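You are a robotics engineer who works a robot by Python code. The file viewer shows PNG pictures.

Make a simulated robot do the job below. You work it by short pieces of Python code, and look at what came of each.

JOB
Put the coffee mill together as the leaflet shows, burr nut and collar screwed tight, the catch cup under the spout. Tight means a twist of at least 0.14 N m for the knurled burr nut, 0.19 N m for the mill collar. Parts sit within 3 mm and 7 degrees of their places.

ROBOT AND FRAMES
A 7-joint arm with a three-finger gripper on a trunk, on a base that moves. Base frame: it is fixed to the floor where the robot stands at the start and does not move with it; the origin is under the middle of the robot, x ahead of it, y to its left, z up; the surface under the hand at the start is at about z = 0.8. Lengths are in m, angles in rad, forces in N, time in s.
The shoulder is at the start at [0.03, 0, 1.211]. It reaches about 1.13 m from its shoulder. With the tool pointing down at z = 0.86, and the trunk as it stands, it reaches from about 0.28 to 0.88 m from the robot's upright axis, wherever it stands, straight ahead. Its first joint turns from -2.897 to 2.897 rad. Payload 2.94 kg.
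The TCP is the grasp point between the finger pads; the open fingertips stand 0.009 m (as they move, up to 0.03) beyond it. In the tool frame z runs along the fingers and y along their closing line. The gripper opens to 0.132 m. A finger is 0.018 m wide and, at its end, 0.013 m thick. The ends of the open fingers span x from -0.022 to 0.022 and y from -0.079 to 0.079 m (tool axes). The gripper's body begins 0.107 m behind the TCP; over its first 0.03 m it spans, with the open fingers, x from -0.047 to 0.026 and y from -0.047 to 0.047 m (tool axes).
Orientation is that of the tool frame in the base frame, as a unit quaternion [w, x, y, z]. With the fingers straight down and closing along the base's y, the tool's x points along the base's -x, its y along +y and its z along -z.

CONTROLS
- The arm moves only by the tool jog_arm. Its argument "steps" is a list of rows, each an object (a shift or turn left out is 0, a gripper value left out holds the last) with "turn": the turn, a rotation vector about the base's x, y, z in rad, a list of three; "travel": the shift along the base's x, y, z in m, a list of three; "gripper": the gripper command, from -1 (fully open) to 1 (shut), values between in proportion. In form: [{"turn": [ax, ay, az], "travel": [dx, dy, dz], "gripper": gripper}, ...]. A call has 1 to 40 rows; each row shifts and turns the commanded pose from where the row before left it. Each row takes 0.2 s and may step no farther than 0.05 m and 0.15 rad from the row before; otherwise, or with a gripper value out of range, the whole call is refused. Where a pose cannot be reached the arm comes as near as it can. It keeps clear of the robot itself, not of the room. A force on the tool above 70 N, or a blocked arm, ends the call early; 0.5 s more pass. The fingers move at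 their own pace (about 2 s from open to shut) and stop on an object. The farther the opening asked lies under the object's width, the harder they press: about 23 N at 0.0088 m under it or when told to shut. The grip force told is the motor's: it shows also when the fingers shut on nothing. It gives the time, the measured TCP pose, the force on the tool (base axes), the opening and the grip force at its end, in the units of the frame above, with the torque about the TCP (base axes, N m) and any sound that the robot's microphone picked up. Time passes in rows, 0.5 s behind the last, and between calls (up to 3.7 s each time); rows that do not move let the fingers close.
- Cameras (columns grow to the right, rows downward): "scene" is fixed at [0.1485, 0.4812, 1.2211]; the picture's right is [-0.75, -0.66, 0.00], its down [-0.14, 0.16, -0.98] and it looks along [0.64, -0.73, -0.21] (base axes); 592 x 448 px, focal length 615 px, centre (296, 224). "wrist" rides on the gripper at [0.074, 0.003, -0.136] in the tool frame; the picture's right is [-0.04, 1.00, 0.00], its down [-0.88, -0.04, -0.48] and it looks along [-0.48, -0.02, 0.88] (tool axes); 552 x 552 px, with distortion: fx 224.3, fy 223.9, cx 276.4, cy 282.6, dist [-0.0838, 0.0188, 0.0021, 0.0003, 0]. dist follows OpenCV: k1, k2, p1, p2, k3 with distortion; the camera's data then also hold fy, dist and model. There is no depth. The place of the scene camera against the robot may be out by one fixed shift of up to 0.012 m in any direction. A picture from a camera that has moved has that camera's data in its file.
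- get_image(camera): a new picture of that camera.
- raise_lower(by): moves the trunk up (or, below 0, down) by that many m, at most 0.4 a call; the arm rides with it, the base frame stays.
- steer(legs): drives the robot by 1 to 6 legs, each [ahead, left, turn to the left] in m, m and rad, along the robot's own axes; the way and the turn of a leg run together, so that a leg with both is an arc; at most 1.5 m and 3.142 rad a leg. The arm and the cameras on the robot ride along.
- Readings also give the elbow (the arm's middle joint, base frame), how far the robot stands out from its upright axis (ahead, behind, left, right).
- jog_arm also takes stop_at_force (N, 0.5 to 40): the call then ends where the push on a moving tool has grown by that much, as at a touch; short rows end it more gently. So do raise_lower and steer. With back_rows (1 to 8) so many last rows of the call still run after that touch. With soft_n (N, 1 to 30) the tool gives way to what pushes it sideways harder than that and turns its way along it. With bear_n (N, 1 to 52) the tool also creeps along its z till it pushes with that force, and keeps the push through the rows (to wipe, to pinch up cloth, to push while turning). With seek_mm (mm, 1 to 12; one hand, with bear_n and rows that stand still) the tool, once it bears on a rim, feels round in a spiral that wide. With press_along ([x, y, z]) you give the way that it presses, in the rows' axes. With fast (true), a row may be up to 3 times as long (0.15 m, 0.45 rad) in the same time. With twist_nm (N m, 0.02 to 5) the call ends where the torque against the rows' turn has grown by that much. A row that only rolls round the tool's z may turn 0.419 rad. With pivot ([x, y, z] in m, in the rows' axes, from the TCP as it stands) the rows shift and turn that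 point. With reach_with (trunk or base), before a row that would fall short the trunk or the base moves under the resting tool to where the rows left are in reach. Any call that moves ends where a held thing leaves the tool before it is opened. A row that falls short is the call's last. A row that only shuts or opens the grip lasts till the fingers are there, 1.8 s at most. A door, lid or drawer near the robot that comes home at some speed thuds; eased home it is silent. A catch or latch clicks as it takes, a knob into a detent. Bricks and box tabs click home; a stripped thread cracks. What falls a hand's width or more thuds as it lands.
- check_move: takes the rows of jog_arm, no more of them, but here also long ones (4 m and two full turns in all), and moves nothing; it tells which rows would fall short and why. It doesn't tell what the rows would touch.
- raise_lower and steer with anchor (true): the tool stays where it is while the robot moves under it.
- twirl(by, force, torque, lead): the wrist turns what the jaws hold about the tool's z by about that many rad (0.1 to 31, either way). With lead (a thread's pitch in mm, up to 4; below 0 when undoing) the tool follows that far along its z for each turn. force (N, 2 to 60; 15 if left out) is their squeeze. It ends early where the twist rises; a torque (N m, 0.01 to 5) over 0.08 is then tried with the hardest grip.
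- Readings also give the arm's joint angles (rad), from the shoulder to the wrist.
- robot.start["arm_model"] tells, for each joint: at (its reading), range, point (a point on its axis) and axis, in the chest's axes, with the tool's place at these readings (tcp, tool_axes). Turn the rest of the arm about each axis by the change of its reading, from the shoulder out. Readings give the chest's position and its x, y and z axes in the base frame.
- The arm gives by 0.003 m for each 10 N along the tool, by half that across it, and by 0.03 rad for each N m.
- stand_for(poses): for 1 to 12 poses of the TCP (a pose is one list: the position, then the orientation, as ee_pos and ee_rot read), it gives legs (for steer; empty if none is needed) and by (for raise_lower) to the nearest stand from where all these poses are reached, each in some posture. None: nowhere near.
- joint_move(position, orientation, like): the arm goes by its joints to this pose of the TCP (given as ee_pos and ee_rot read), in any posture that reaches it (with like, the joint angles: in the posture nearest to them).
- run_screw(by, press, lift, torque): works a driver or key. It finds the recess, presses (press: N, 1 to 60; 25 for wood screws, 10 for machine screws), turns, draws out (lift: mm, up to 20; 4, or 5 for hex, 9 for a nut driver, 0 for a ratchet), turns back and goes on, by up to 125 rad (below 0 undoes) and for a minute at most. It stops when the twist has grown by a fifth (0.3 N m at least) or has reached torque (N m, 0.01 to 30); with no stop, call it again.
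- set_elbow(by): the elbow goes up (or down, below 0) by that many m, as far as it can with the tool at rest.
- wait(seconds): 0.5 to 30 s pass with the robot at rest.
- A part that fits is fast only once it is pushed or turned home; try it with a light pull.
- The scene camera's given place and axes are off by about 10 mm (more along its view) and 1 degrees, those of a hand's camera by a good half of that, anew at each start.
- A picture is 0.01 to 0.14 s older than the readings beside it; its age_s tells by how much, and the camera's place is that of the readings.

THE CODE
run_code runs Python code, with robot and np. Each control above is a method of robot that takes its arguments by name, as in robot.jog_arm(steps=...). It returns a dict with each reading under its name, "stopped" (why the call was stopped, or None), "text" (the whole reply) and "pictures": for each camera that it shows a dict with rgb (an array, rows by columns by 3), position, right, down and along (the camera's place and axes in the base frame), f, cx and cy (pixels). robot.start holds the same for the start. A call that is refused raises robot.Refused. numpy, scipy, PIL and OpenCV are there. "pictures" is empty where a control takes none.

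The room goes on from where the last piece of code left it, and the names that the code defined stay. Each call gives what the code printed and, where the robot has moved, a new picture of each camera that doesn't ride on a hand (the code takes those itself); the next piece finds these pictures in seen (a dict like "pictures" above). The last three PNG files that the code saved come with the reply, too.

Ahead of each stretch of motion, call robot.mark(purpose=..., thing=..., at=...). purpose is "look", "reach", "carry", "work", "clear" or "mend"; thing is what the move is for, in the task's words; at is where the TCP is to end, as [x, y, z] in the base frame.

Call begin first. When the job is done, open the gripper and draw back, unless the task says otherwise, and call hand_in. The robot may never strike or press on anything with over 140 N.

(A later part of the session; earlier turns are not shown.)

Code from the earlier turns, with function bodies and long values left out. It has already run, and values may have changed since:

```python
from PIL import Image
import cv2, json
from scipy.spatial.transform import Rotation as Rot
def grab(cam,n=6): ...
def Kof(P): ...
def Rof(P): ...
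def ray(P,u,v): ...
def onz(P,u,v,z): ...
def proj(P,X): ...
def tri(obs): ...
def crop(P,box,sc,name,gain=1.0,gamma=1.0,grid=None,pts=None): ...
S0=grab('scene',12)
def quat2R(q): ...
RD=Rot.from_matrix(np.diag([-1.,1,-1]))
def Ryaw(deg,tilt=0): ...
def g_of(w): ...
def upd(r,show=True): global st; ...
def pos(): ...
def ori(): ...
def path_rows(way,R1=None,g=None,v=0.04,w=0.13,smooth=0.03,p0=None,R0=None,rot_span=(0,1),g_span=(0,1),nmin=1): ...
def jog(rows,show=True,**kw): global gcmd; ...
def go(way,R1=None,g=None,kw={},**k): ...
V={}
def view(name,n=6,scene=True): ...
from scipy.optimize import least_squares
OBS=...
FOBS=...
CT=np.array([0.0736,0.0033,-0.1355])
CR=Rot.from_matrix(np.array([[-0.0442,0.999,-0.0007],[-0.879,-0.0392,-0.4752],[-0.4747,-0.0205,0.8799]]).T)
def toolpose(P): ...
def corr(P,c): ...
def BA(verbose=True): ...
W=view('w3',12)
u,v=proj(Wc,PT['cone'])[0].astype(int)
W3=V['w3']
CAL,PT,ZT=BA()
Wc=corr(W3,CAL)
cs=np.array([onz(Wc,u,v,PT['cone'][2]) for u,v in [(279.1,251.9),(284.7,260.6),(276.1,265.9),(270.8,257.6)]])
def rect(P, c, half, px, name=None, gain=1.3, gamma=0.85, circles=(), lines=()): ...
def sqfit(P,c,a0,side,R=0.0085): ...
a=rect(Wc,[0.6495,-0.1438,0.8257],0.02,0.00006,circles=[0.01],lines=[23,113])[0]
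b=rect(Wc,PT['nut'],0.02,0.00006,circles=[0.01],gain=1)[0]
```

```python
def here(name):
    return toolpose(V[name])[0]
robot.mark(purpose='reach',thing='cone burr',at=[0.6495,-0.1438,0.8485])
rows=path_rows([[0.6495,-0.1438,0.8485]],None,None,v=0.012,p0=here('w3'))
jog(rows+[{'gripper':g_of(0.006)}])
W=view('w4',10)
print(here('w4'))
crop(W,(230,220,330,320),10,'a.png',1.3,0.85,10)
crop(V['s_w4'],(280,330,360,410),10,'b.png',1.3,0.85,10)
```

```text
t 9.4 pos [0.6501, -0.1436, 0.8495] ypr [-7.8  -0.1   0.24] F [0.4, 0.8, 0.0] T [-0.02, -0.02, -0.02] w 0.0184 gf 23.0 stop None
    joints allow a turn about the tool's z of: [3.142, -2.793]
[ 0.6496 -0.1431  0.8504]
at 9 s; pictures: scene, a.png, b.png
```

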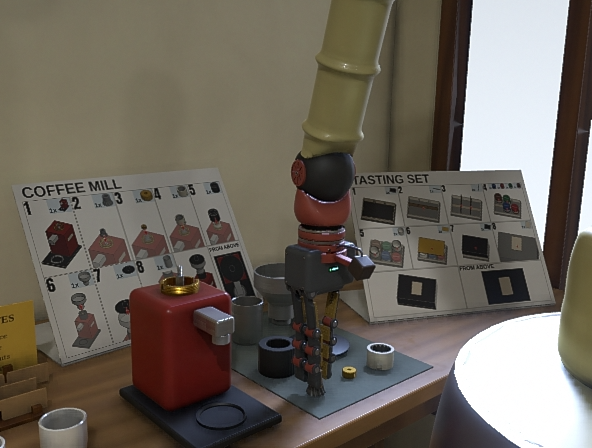

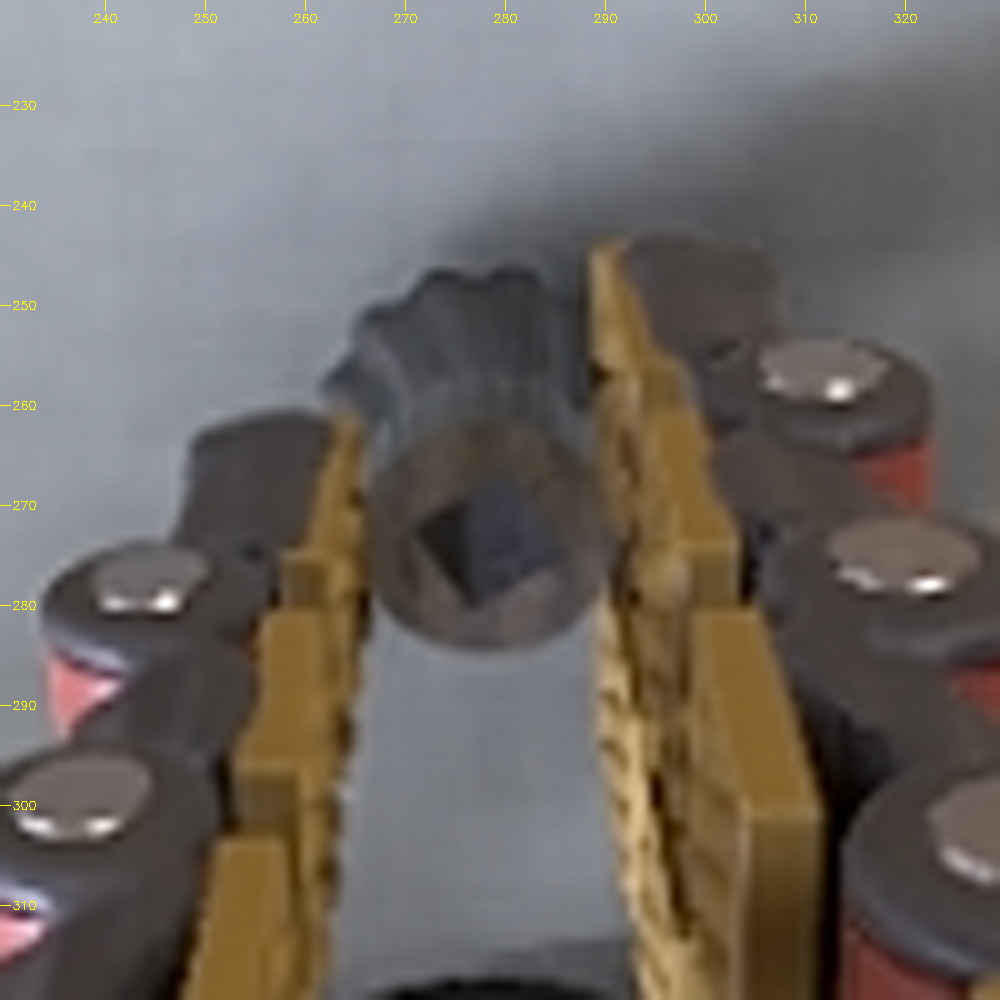

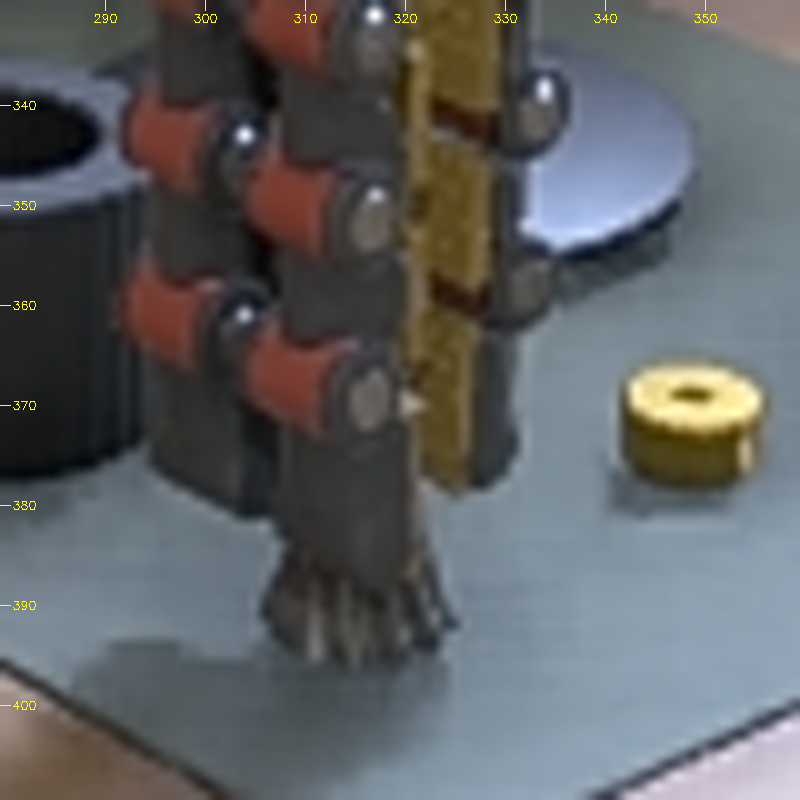

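```python
Wc=corr(V['w4'],CAL); p,R=toolpose(V['w4'])
c=onz(Wc,278.3,273.4,0.8257); f=sqfit(Wc,c,23,0.0085,R=0.008); c[:2]+=f[0]*1e-3
print(c,f,'in tool',R.inv().apply(c-p))
Sc=corr(S0,CAL)
Wc3=corr(V['w3'],CAL)
a=onz(Wc3,388,212.8,0.812);b=onz(Wc3,515,209.6,0.812);print(a,b,np.degrees(np.arctan2(*(b-a)[[0,1]])))
for z in (0.965,0.97,0.975,0.98): print(z,onz(Sc,179.3,281,z))
rows=path_rows([[0.655,-0.14,1.0],[0.76,0.0,1.09]],Ryaw(0),None)
print(robot.check_move(steps=rows)['text'])
```

```text
[ 0.6498 -0.1423  0.8257] (array([0.3258, 0.1081]), np.float64(21.679000258723647), array([8.4917, 0.5798])) in tool [-0.      0.0007  0.0247]
[ 0.6289 -0.0442  0.812 ] [0.6428 0.0732 0.812 ] 6.782803162113332
0.965 [ 0.7838 -0.0093  0.965 ]
0.97 [0.771  0.0006 0.97  ]
0.975 [0.7583 0.0105 0.975 ]
0.98 [0.7455 0.0204 0.98  ]
every row is in reach
at 9 s; pictures: scene
```

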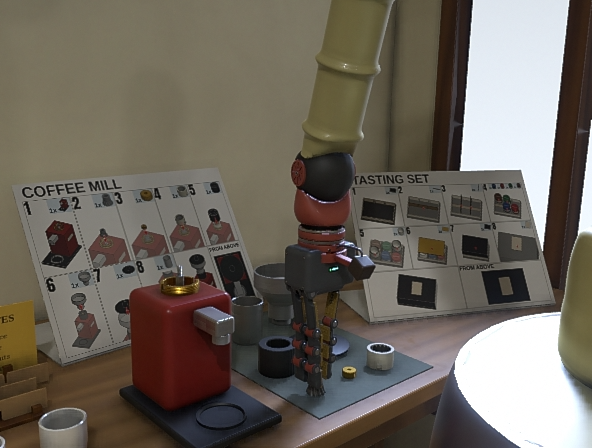

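```python
robot.mark(purpose='carry',thing='cone burr',at=[0.771,0.0,1.005])
go([[0.652,-0.14,0.96],[0.70,-0.08,1.09],[0.776,0.0,1.089]],Ryaw(10),None,smooth=0.07,rot_span=(0.15,1),p0=here('w4'))
W=view('w5',12); print(here('w5'))
crop(W,(220,170,340,300),9,'a.png',1.3,0.85,10)
crop(V['s_w5'],(140,200,230,305),10,'b.png',1.3,0.85,10)
crop(W,(0,0,552,552),2,'c.png',1.2,0.85,50)
```

```text
t 12.5 pos [0.776, 0.0014, 1.0897] ypr [ 9.76  0.12 -0.1 ] F [1.0, 0.5, 0.1] T [-0.01, -0.02, 0.02] w 0.0184 gf 22.7 stop None
    joints allow a turn about the tool's z of: [3.142, -2.793]
[0.7759 0.0017 1.0893]
at 13 s; pictures: scene, a.png, b.png, c.png
```

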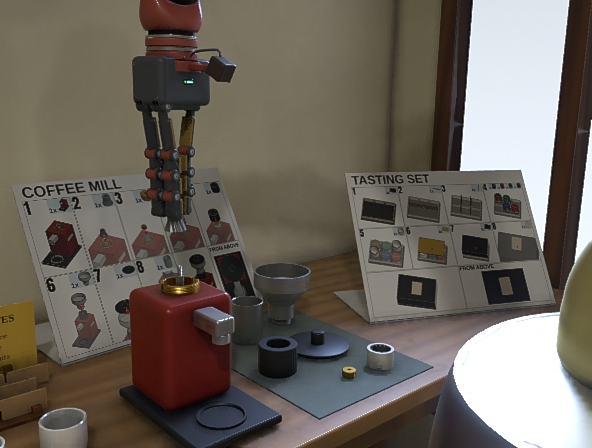

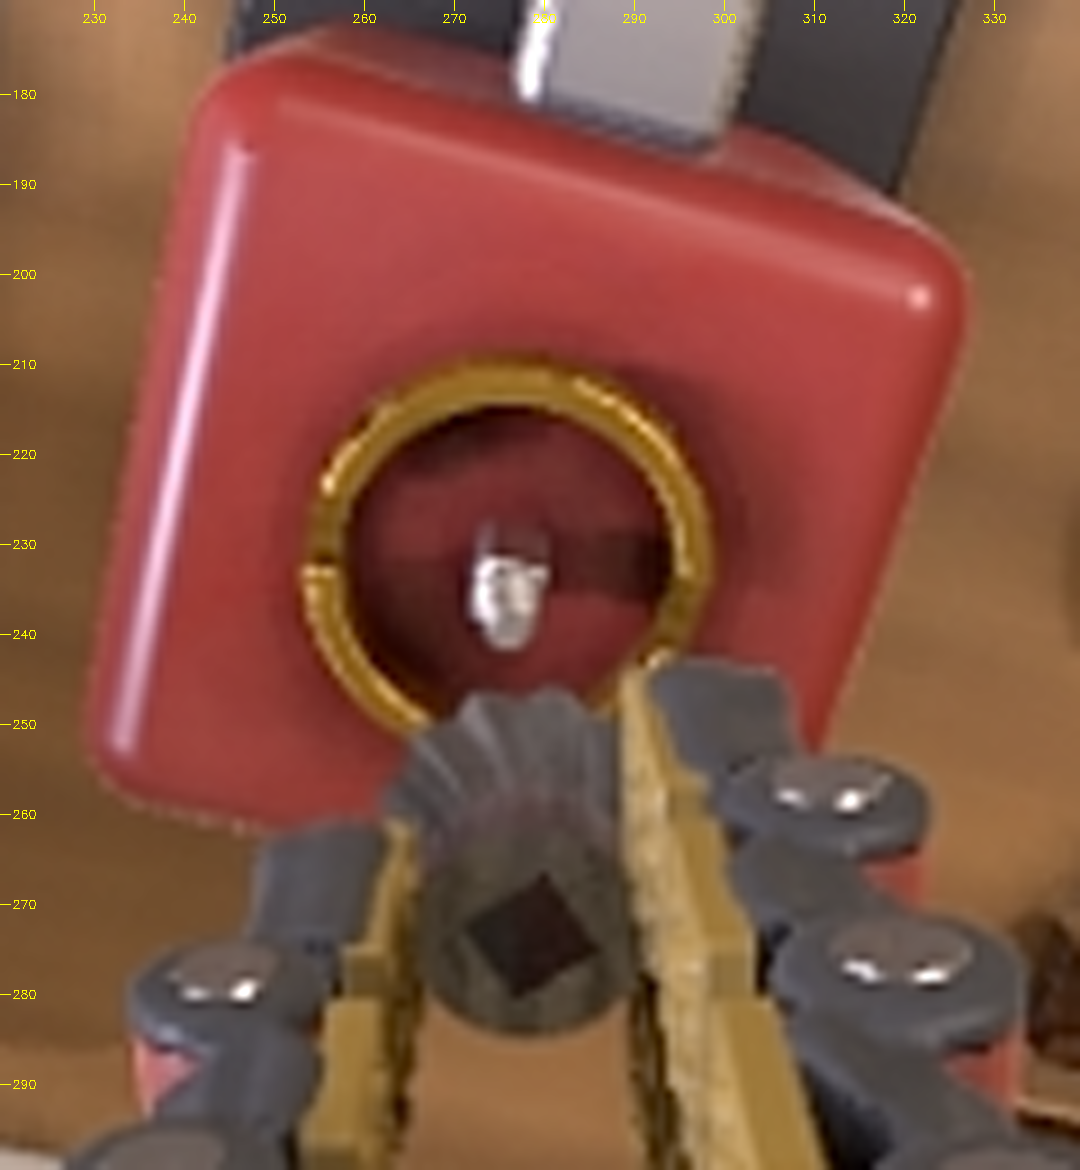

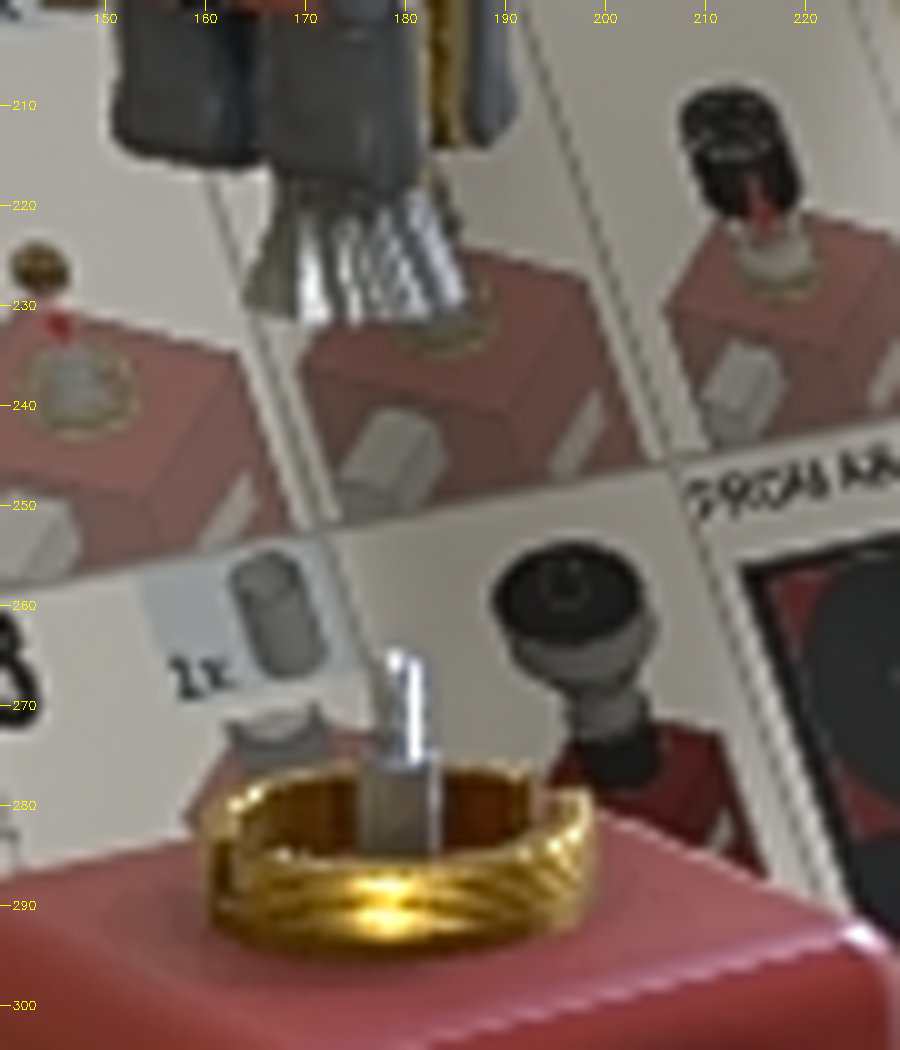

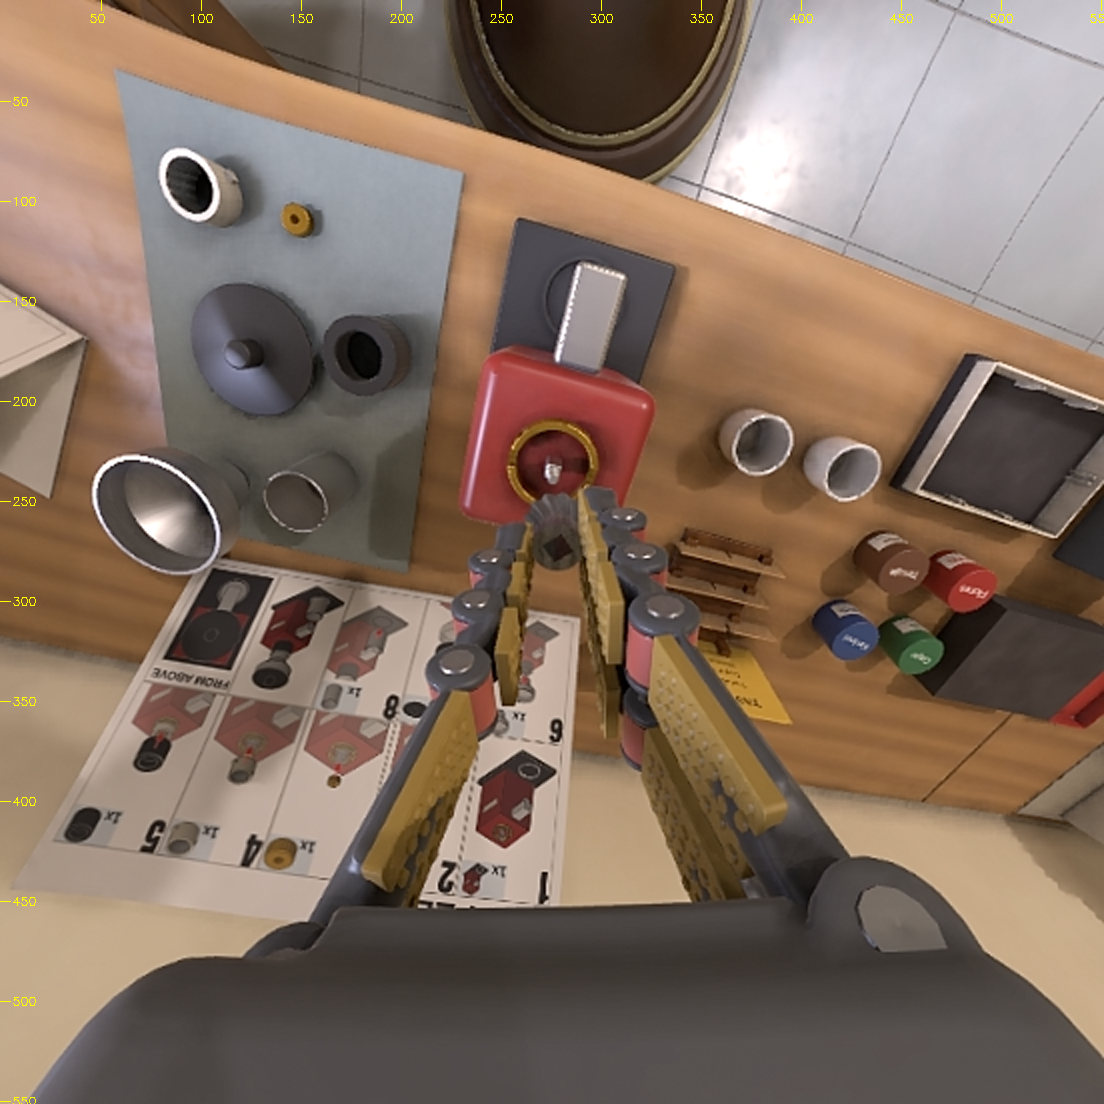

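```python
W5=V['w5']
crop(W5,(248,205,304,255),20,'a.png',1.0,0.85,5)
crop(W5,(40,25,245,300),5,'b.png',1.2,0.85,10)
Wc=corr(W5,CAL);p,R=toolpose(W5)
c=p+R.apply([0,0.0007,0.0247]); f=sqfit(Wc,c,40,0.0085,R=0.008); c[:2]+=f[0]*1e-3
print(f,R.inv().apply(c-p),(R*RD.inv()).as_euler('ZYX',degrees=True))
print(tri([(Wc,275.8,239.0),(Sc,179.2,264.8)]))
a=rect(Wc,[0.7714,0.0002,0.970],0.03,0.0001,circles=[0.0205,0.025],lines=[-6.8,83.2])[0]
b=rect(Wc,[0.7714,0.0002,0.978],0.01,0.0001/3,circles=[0.003],lines=[-6.8,83.2],gain=1)[0]
Image.fromarray(np.hstack([a[:599,:599],b[:599,:599]])).save('c.png')
```

```text
(array([-0.0162, -0.084 ]), np.float64(41.01270654835053), array([8.5873, 0.4418])) [0.     0.0006 0.0247] [ 9.8434  0.0351 -0.1172]
(array([ 0.7718, -0.0003,  0.9918]), [array([0., 0.]), array([0., 0.])])
at 13 s; pictures: a.png, b.png, c.png
```

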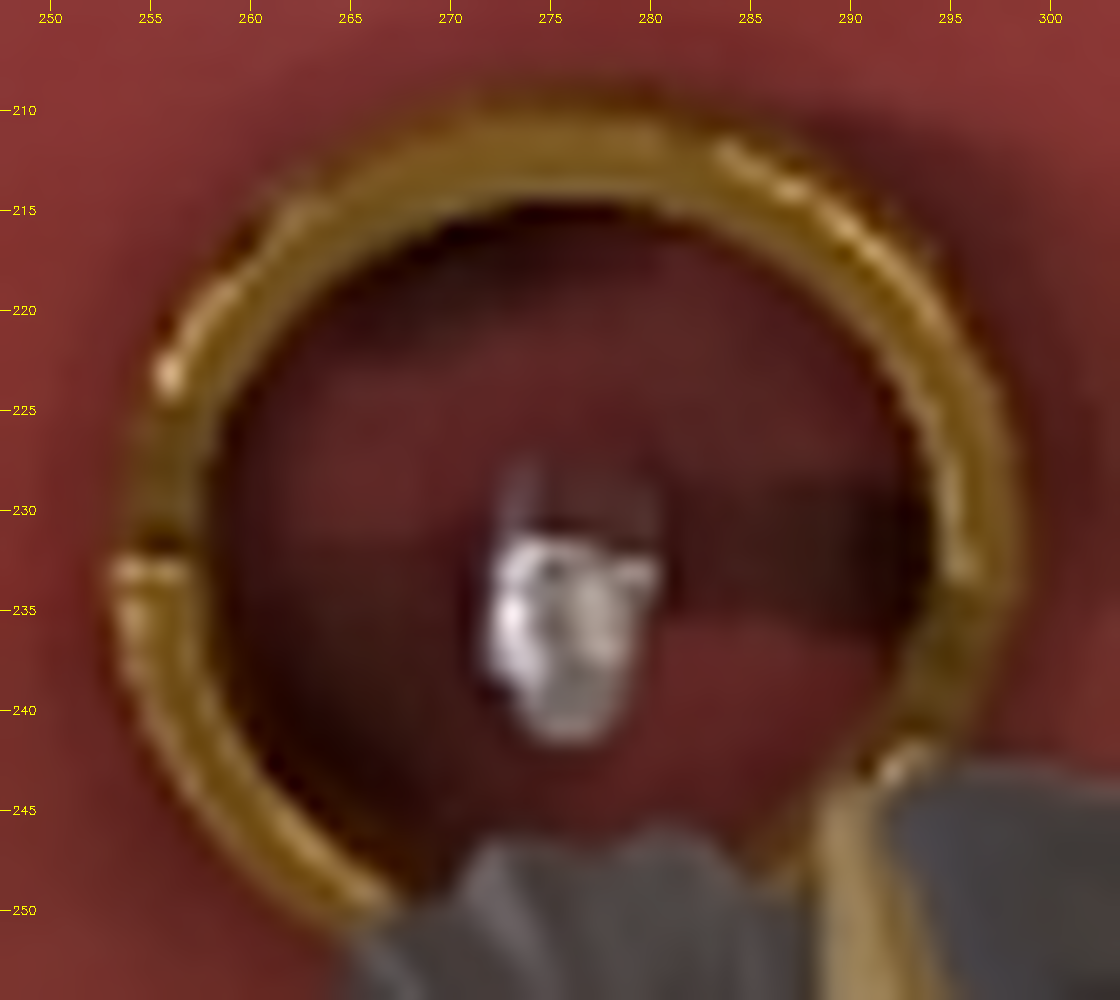

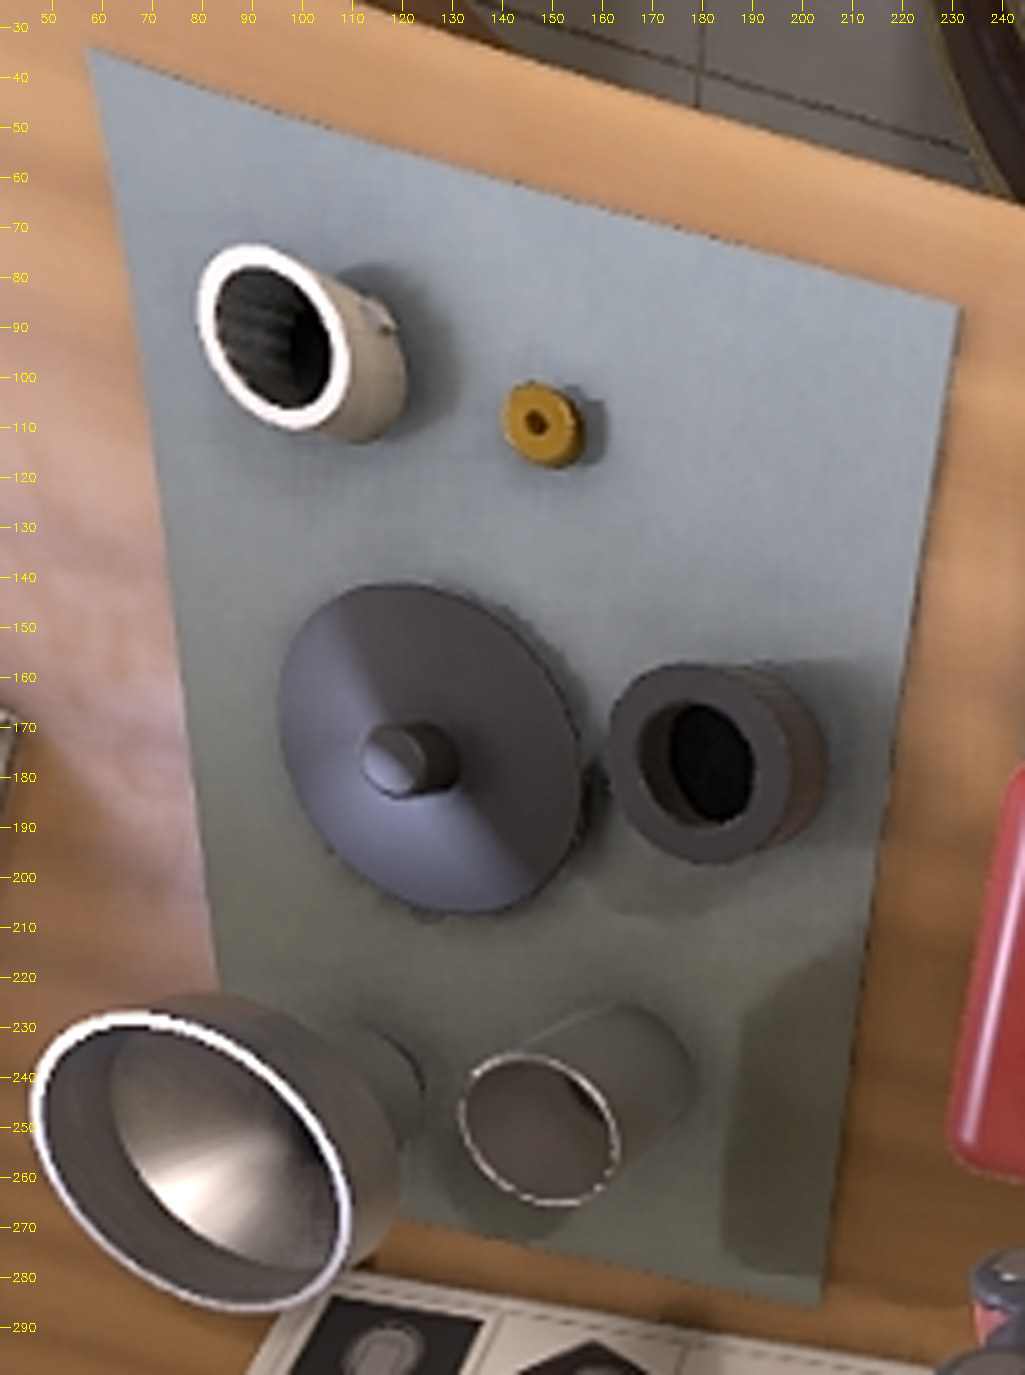

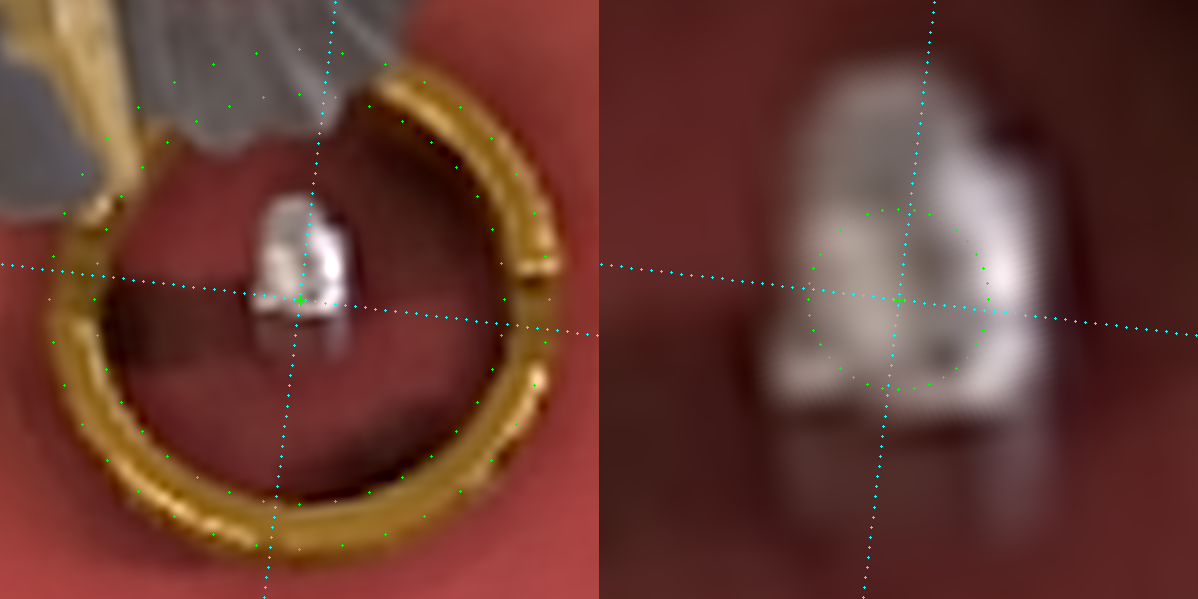

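```python
go([[0.7713,-0.0008,1.047]],Ryaw(-38),None,p0=here('w5'),R0=toolpose(V['w5'])[1])
W=view('w6',12); print(here('w6'),(toolpose(W)[1]*RD.inv()).as_euler('ZYX',degrees=True))
crop(W,(225,195,335,300),10,'a.png',1.3,0.85,10)
crop(V['s_w6'],(145,225,215,305),14,'b.png',1.3,0.85,10)
rect(corr(W,CAL),[0.7716,-0.0003,0.970],0.035,0.0001,'c.png',circles=[0.0205,0.025],lines=[-6.8,83.2]);
```

```text
t 14.6 pos [0.7717, -0.0027, 1.0458] ypr [-37.81   0.15   0.07] F [-0.5, -0.1, -0.8] T [0.01, 0.01, -0.01] w 0.0184 gf 22.2 stop None
    joints allow a turn about the tool's z of: [2.269, -3.665]
[ 0.7716 -0.0023  1.0469] [-37.7902   0.1067  -0.0471]
at 15 s; pictures: scene, a.png, b.png, c.png
```

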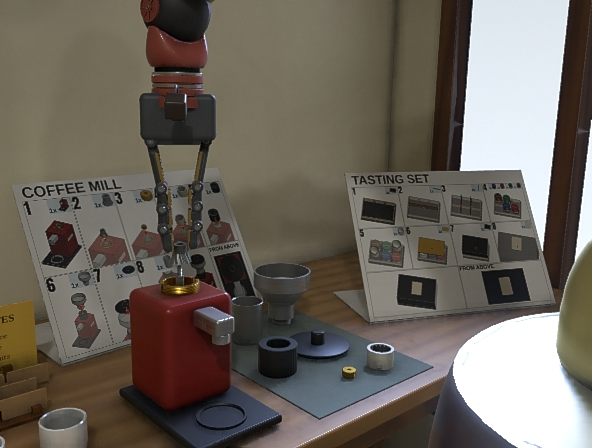

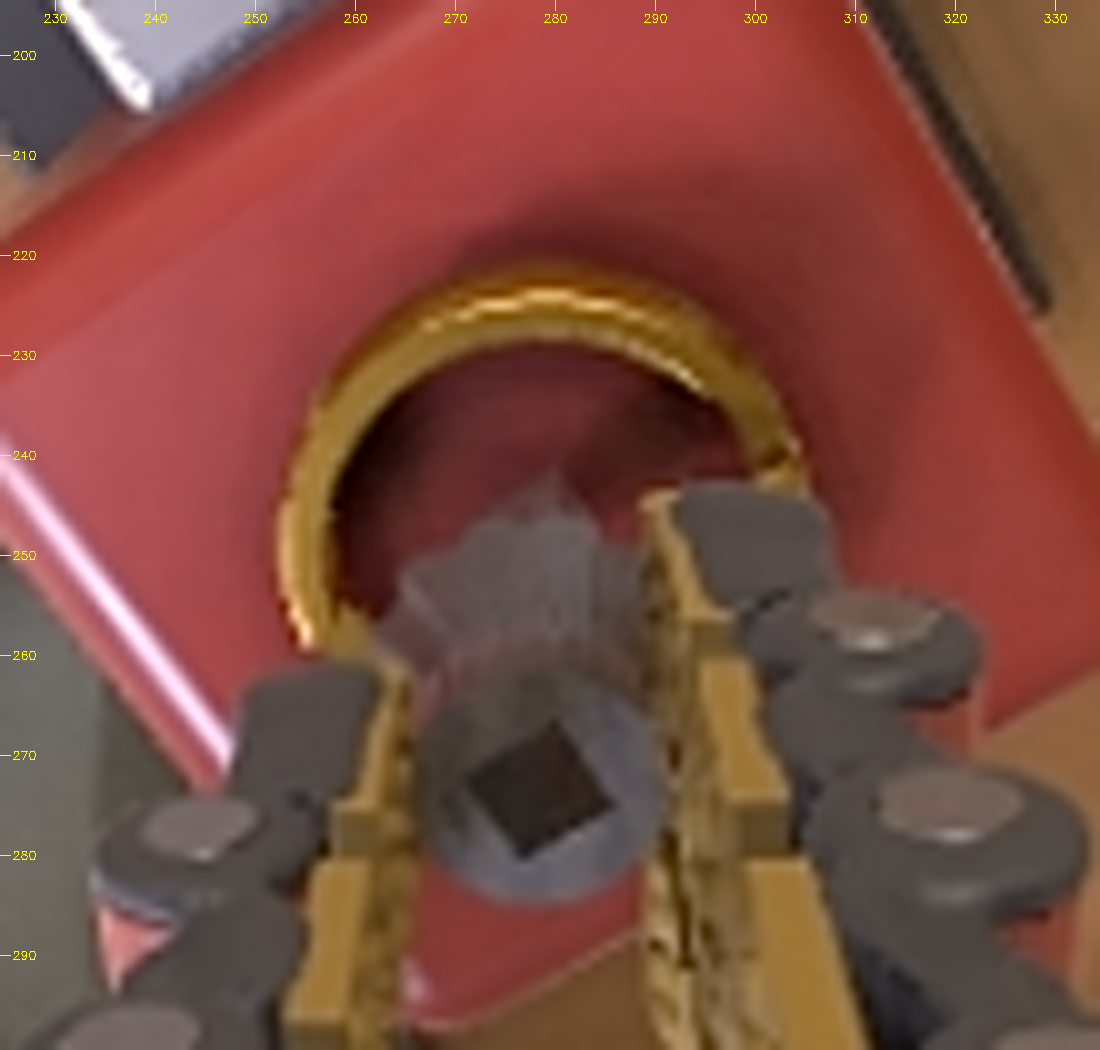

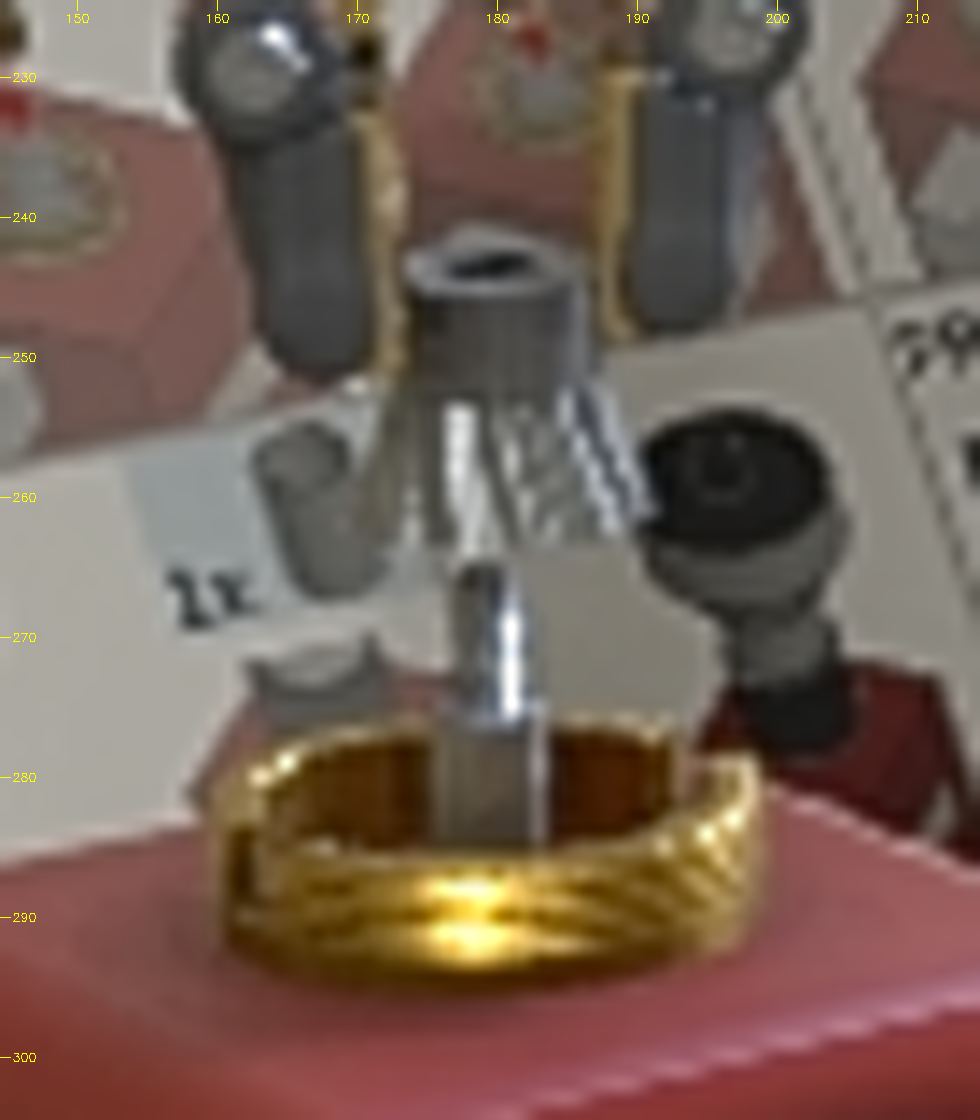

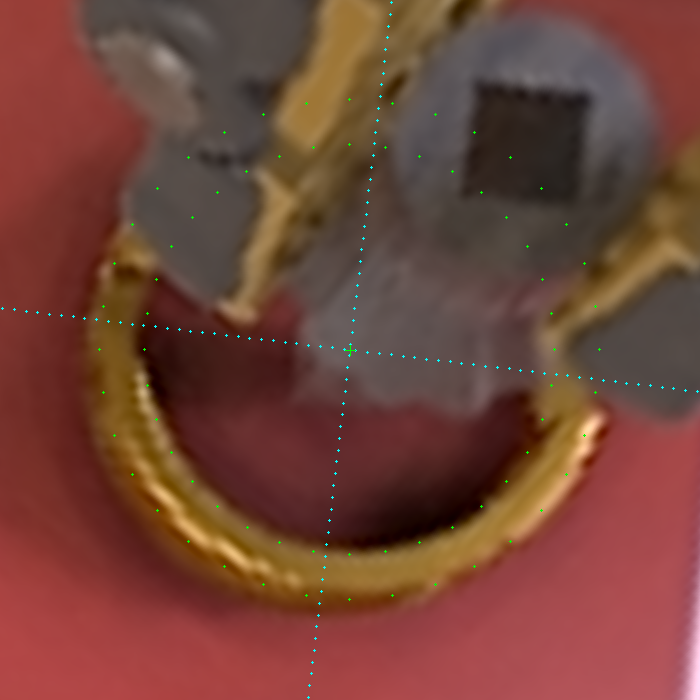

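```python
rows=[{'travel':[0.0008,0.0014,-0.001]},{'travel':[0,0,-0.001]}]+[{'travel':[0,0,-0.003]}]*13
jog(rows,stop_at_force=4)
W=view('w7',10); print(here('w7'),(toolpose(W)[1]*RD.inv()).as_euler('ZYX',degrees=True))
crop(W,(225,205,335,310),10,'a.png',1.3,0.85,10)
crop(V['s_w7'],(145,225,215,305),14,'b.png',1.3,0.85,10)
rect(corr(W,CAL),[0.7716,-0.0003,0.970],0.035,0.0001,'c.png',circles=[0.0205,0.025],lines=[-6.8,83.2]);
```

```text
t 18.4 pos [0.7718, -0.0007, 1.0078] ypr [-37.7    0.22  -0.07] F [-0.8, -0.9, -0.1] T [-0.07, 0.0, 0.03] w 0.0184 gf 23.3 stop stopped in row 15: the force on the tool changed by as much as was asked; the commanded pose now lies on the row's line, as far along as the tool got
    joints allow a turn about the tool's z of: [2.269, -3.665] | stopped in row 15: the force on the tool changed by as much as was asked; the commanded pose now lies on the row's line, as far along as the tool got
[ 0.7724 -0.0001  1.0078] [-37.7002   0.1524  -0.1181]
at 18 s; pictures: scene, a.png, b.png, c.png
```

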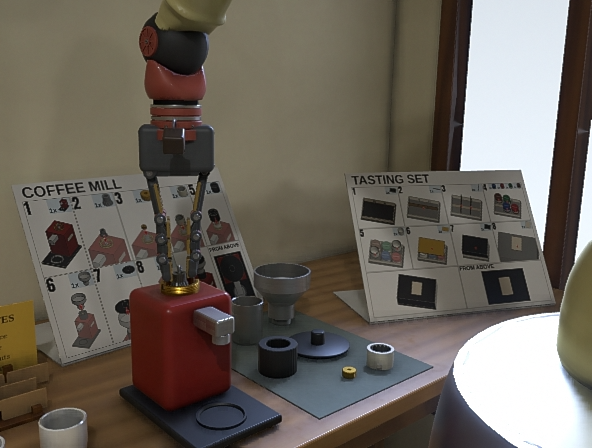

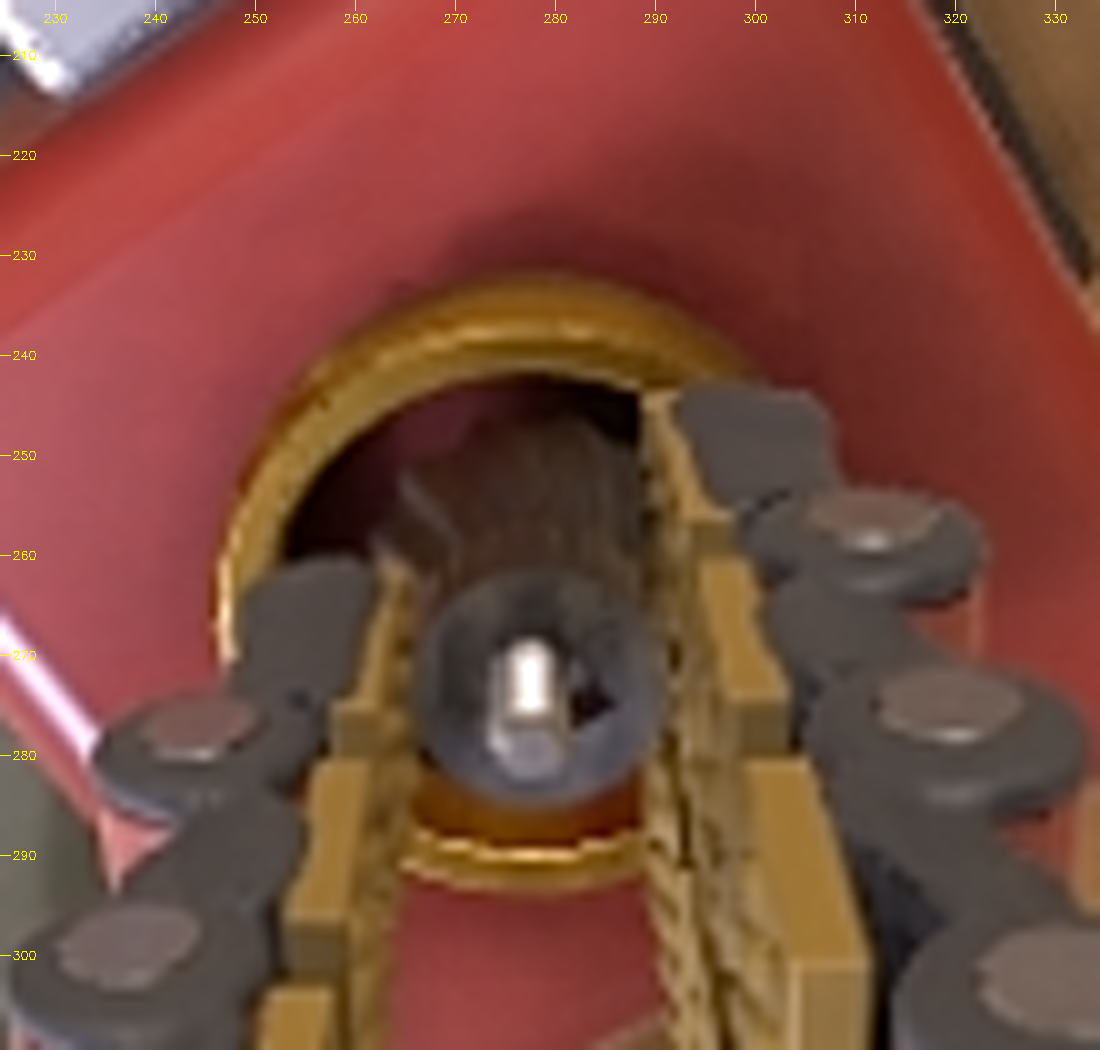

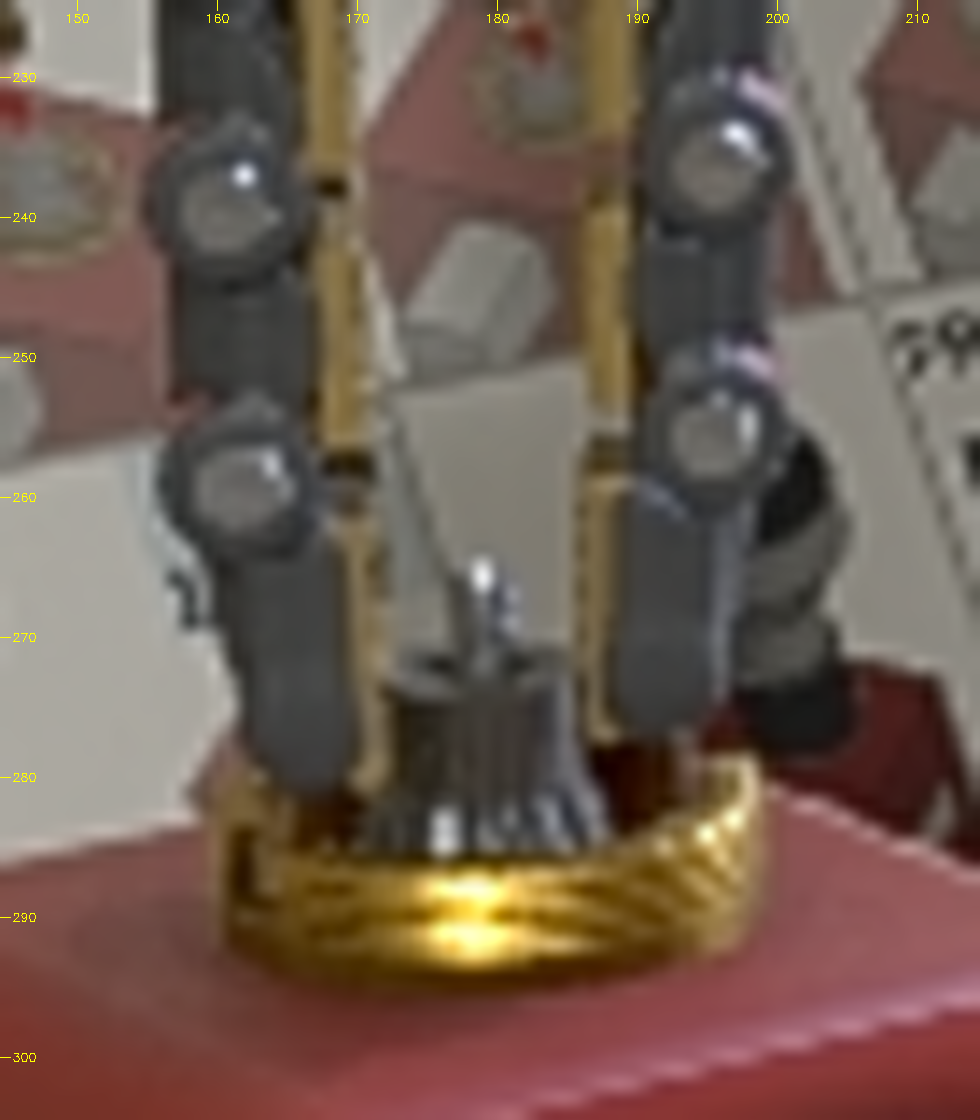

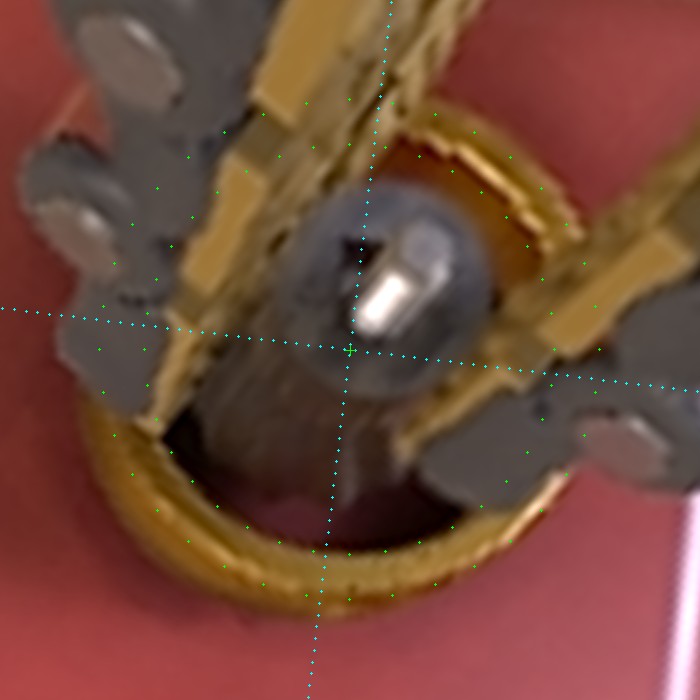

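```python
OBS['nut']['w5']=(147.0,109.2); OBS['matFL']['w5']=(231.8,86.2); OBS['matFR']['w5']=(57.2,34.2); OBS['matFR']['w3']=(56.6,207.0)
OBS['knob']['w5']=(118,176.5); OBS['collar']['w5']=(179.3,177.3); OBS['cup']['w5']=(147.7,250.6); OBS['ring']['w5']=(94.6,92.4); OBS['ring']['w3']=(121.6,271.0)
OBS['collar']['w3']=(278.8,350.8)
OBS['stud']={'S':(179.2,264.8),'w5':(275.8,239.0),'w7':(277.2,279.3)}
OBS['cone']['w4']=None; del OBS['cone']['w4']
OBS['conetop']={'s_w7':(178.7,272.3),'w7':(278.3,273.3)}
CAL,PT,ZT=BA()
ims=[]
for k,rr,vs in (('ring',[0.015,0.02],['w2','w3','w5','S']),('collar',[0.018,0.028],['w2','w3','w5','S']),('nut',[0.003,0.011],['w2','w3','w5','S'])):
    ims.append(np.hstack([rect(corr(V[v],CAL),PT[k],0.036,0.0002,circles=rr,gain=1.2)[0][:359,:359] for v in vs]))
Image.fromarray(np.vstack(ims)).save('a.png')
crop(V['w3'],(500,470,552,552),10,'b.png',1.2,0.85,10);
```

```text
cam [ 0.0026 -0.0018  0.0067 -0.0018 -0.0052 -0.0067 -0.0038  0.0065 -0.007  -0.021   0.0132  0.0012] cost 23.060238504598626 {'z132': np.float64(0.008736776132859614), 'z50': np.float64(0.030052991340646533)}
  res ('ring', 'S') [0.2135 1.2173]
  res ('knob', 'w0') [-0.2737  1.2231]
  res ('matFR', 'w0') [-1.8747 -0.2549]
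  res ('w2', (0.009, -0.025)) [ 1.4733 -0.1356]
  res ('w1', (0.022, 0.066)) [ 0.6085 -1.6091]
  res ('s_w2', (-0.009, -0.025)) [-0.9432 -1.3376]
  res ('s_w2', (0.009, -0.025)) [-0.6543 -1.4943]
cone [ 0.6502 -0.1436  0.8253]
nut [ 0.6464 -0.2168  0.812 ]
ring [ 0.6352 -0.2829  0.8288]
collar [ 0.7376 -0.1573  0.8452]
knob [ 0.7481 -0.2661  0.8298]
cup [ 0.8566 -0.2073  0.8709]
hop [ 0.8684 -0.3081  0.9014]
matFR [ 0.5715 -0.3386  0.7993]
matFL [ 0.6012 -0.0908  0.7996]
cupring [0.6779 0.0112 0.8156]
spoutFL [0.6711 0.023  0.9466]
spoutFR [0.6687 0.0003 0.9465]
stud [ 0.7722 -0.0007  0.9912]
conetop [ 0.7729 -0.0001  0.9809]
at 18 s; pictures: a.png, b.png
```

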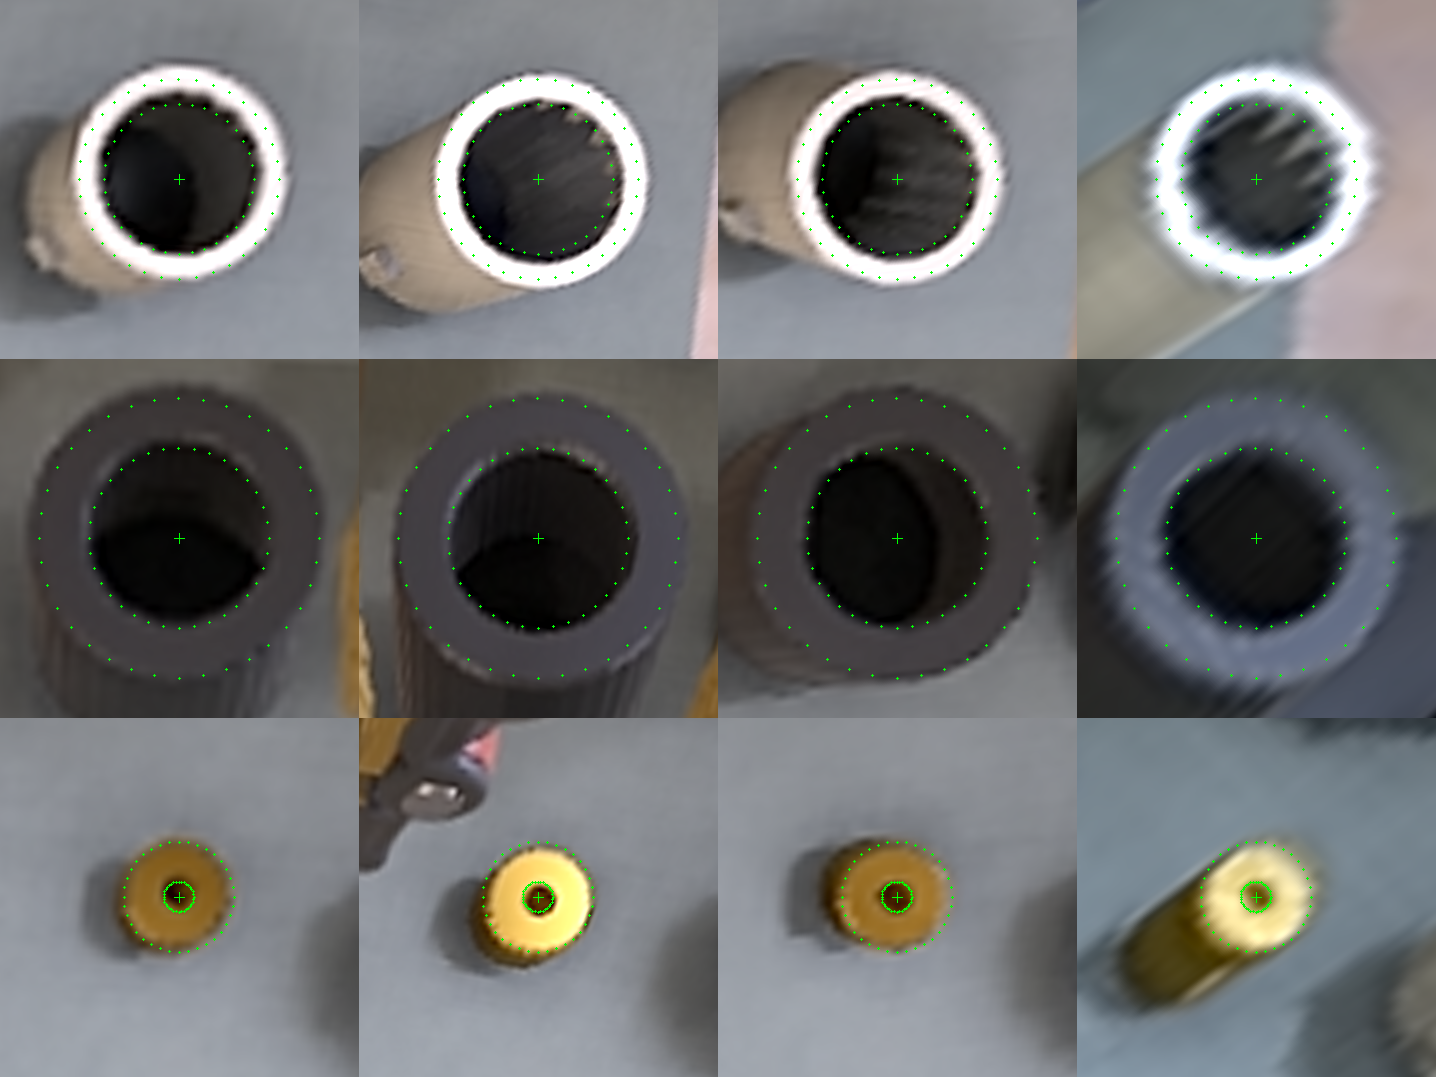

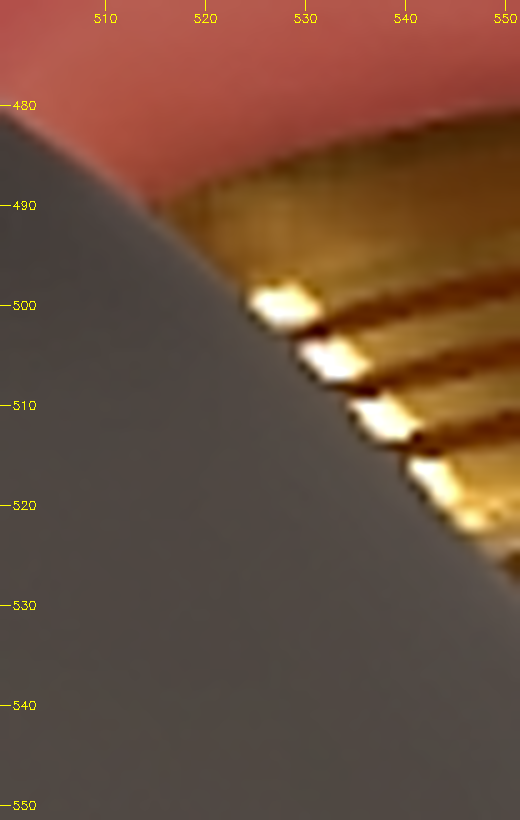

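```python
robot.mark(purpose='clear',thing='cone burr',at=[0.772,0.0,1.05])
jog([{'gripper':g_of(0.04)}],show=False)
robot.mark(purpose='reach',thing='burr nut',at=[0.6464,-0.2168,0.834])
go([[0.772,-0.001,1.07],[0.66,-0.20,1.0],[0.6464,-0.2168,0.90],[0.6464,-0.2168,0.853]],Ryaw(52),None,smooth=0.04,rot_span=(0.1,0.85),p0=here('w7'),R0=toolpose(V['w7'])[1])
W=view('w8',10); print(here('w8'),(toolpose(W)[1]*RD.inv()).as_euler('ZYX',degrees=True))
Wc=corr(W,CAL)
crop(W,(225,215,335,310),10,'a.png',1.3,0.85,10,pts=proj(Wc,PT['nut']))
crop(V['s_w8'],(145,245,215,305),14,'b.png',1.3,0.85,10)
crop(W,(0,0,552,552),2,'c.png',1.2,0.85,50);
```

```text
t 23.6 pos [0.6477, -0.2185, 0.852] ypr [51.69 -0.2   0.16] F [0.2, 1.0, -0.3] T [0.01, 0.01, 0.01] w 0.0397 gf 0.0 stop None
    joints allow a turn about the tool's z of: [4.363, -1.571]
[ 0.6477 -0.218   0.8519] [51.8154 -0.2197  0.2153]
at 24 s; pictures: scene, a.png, b.png, c.png
```

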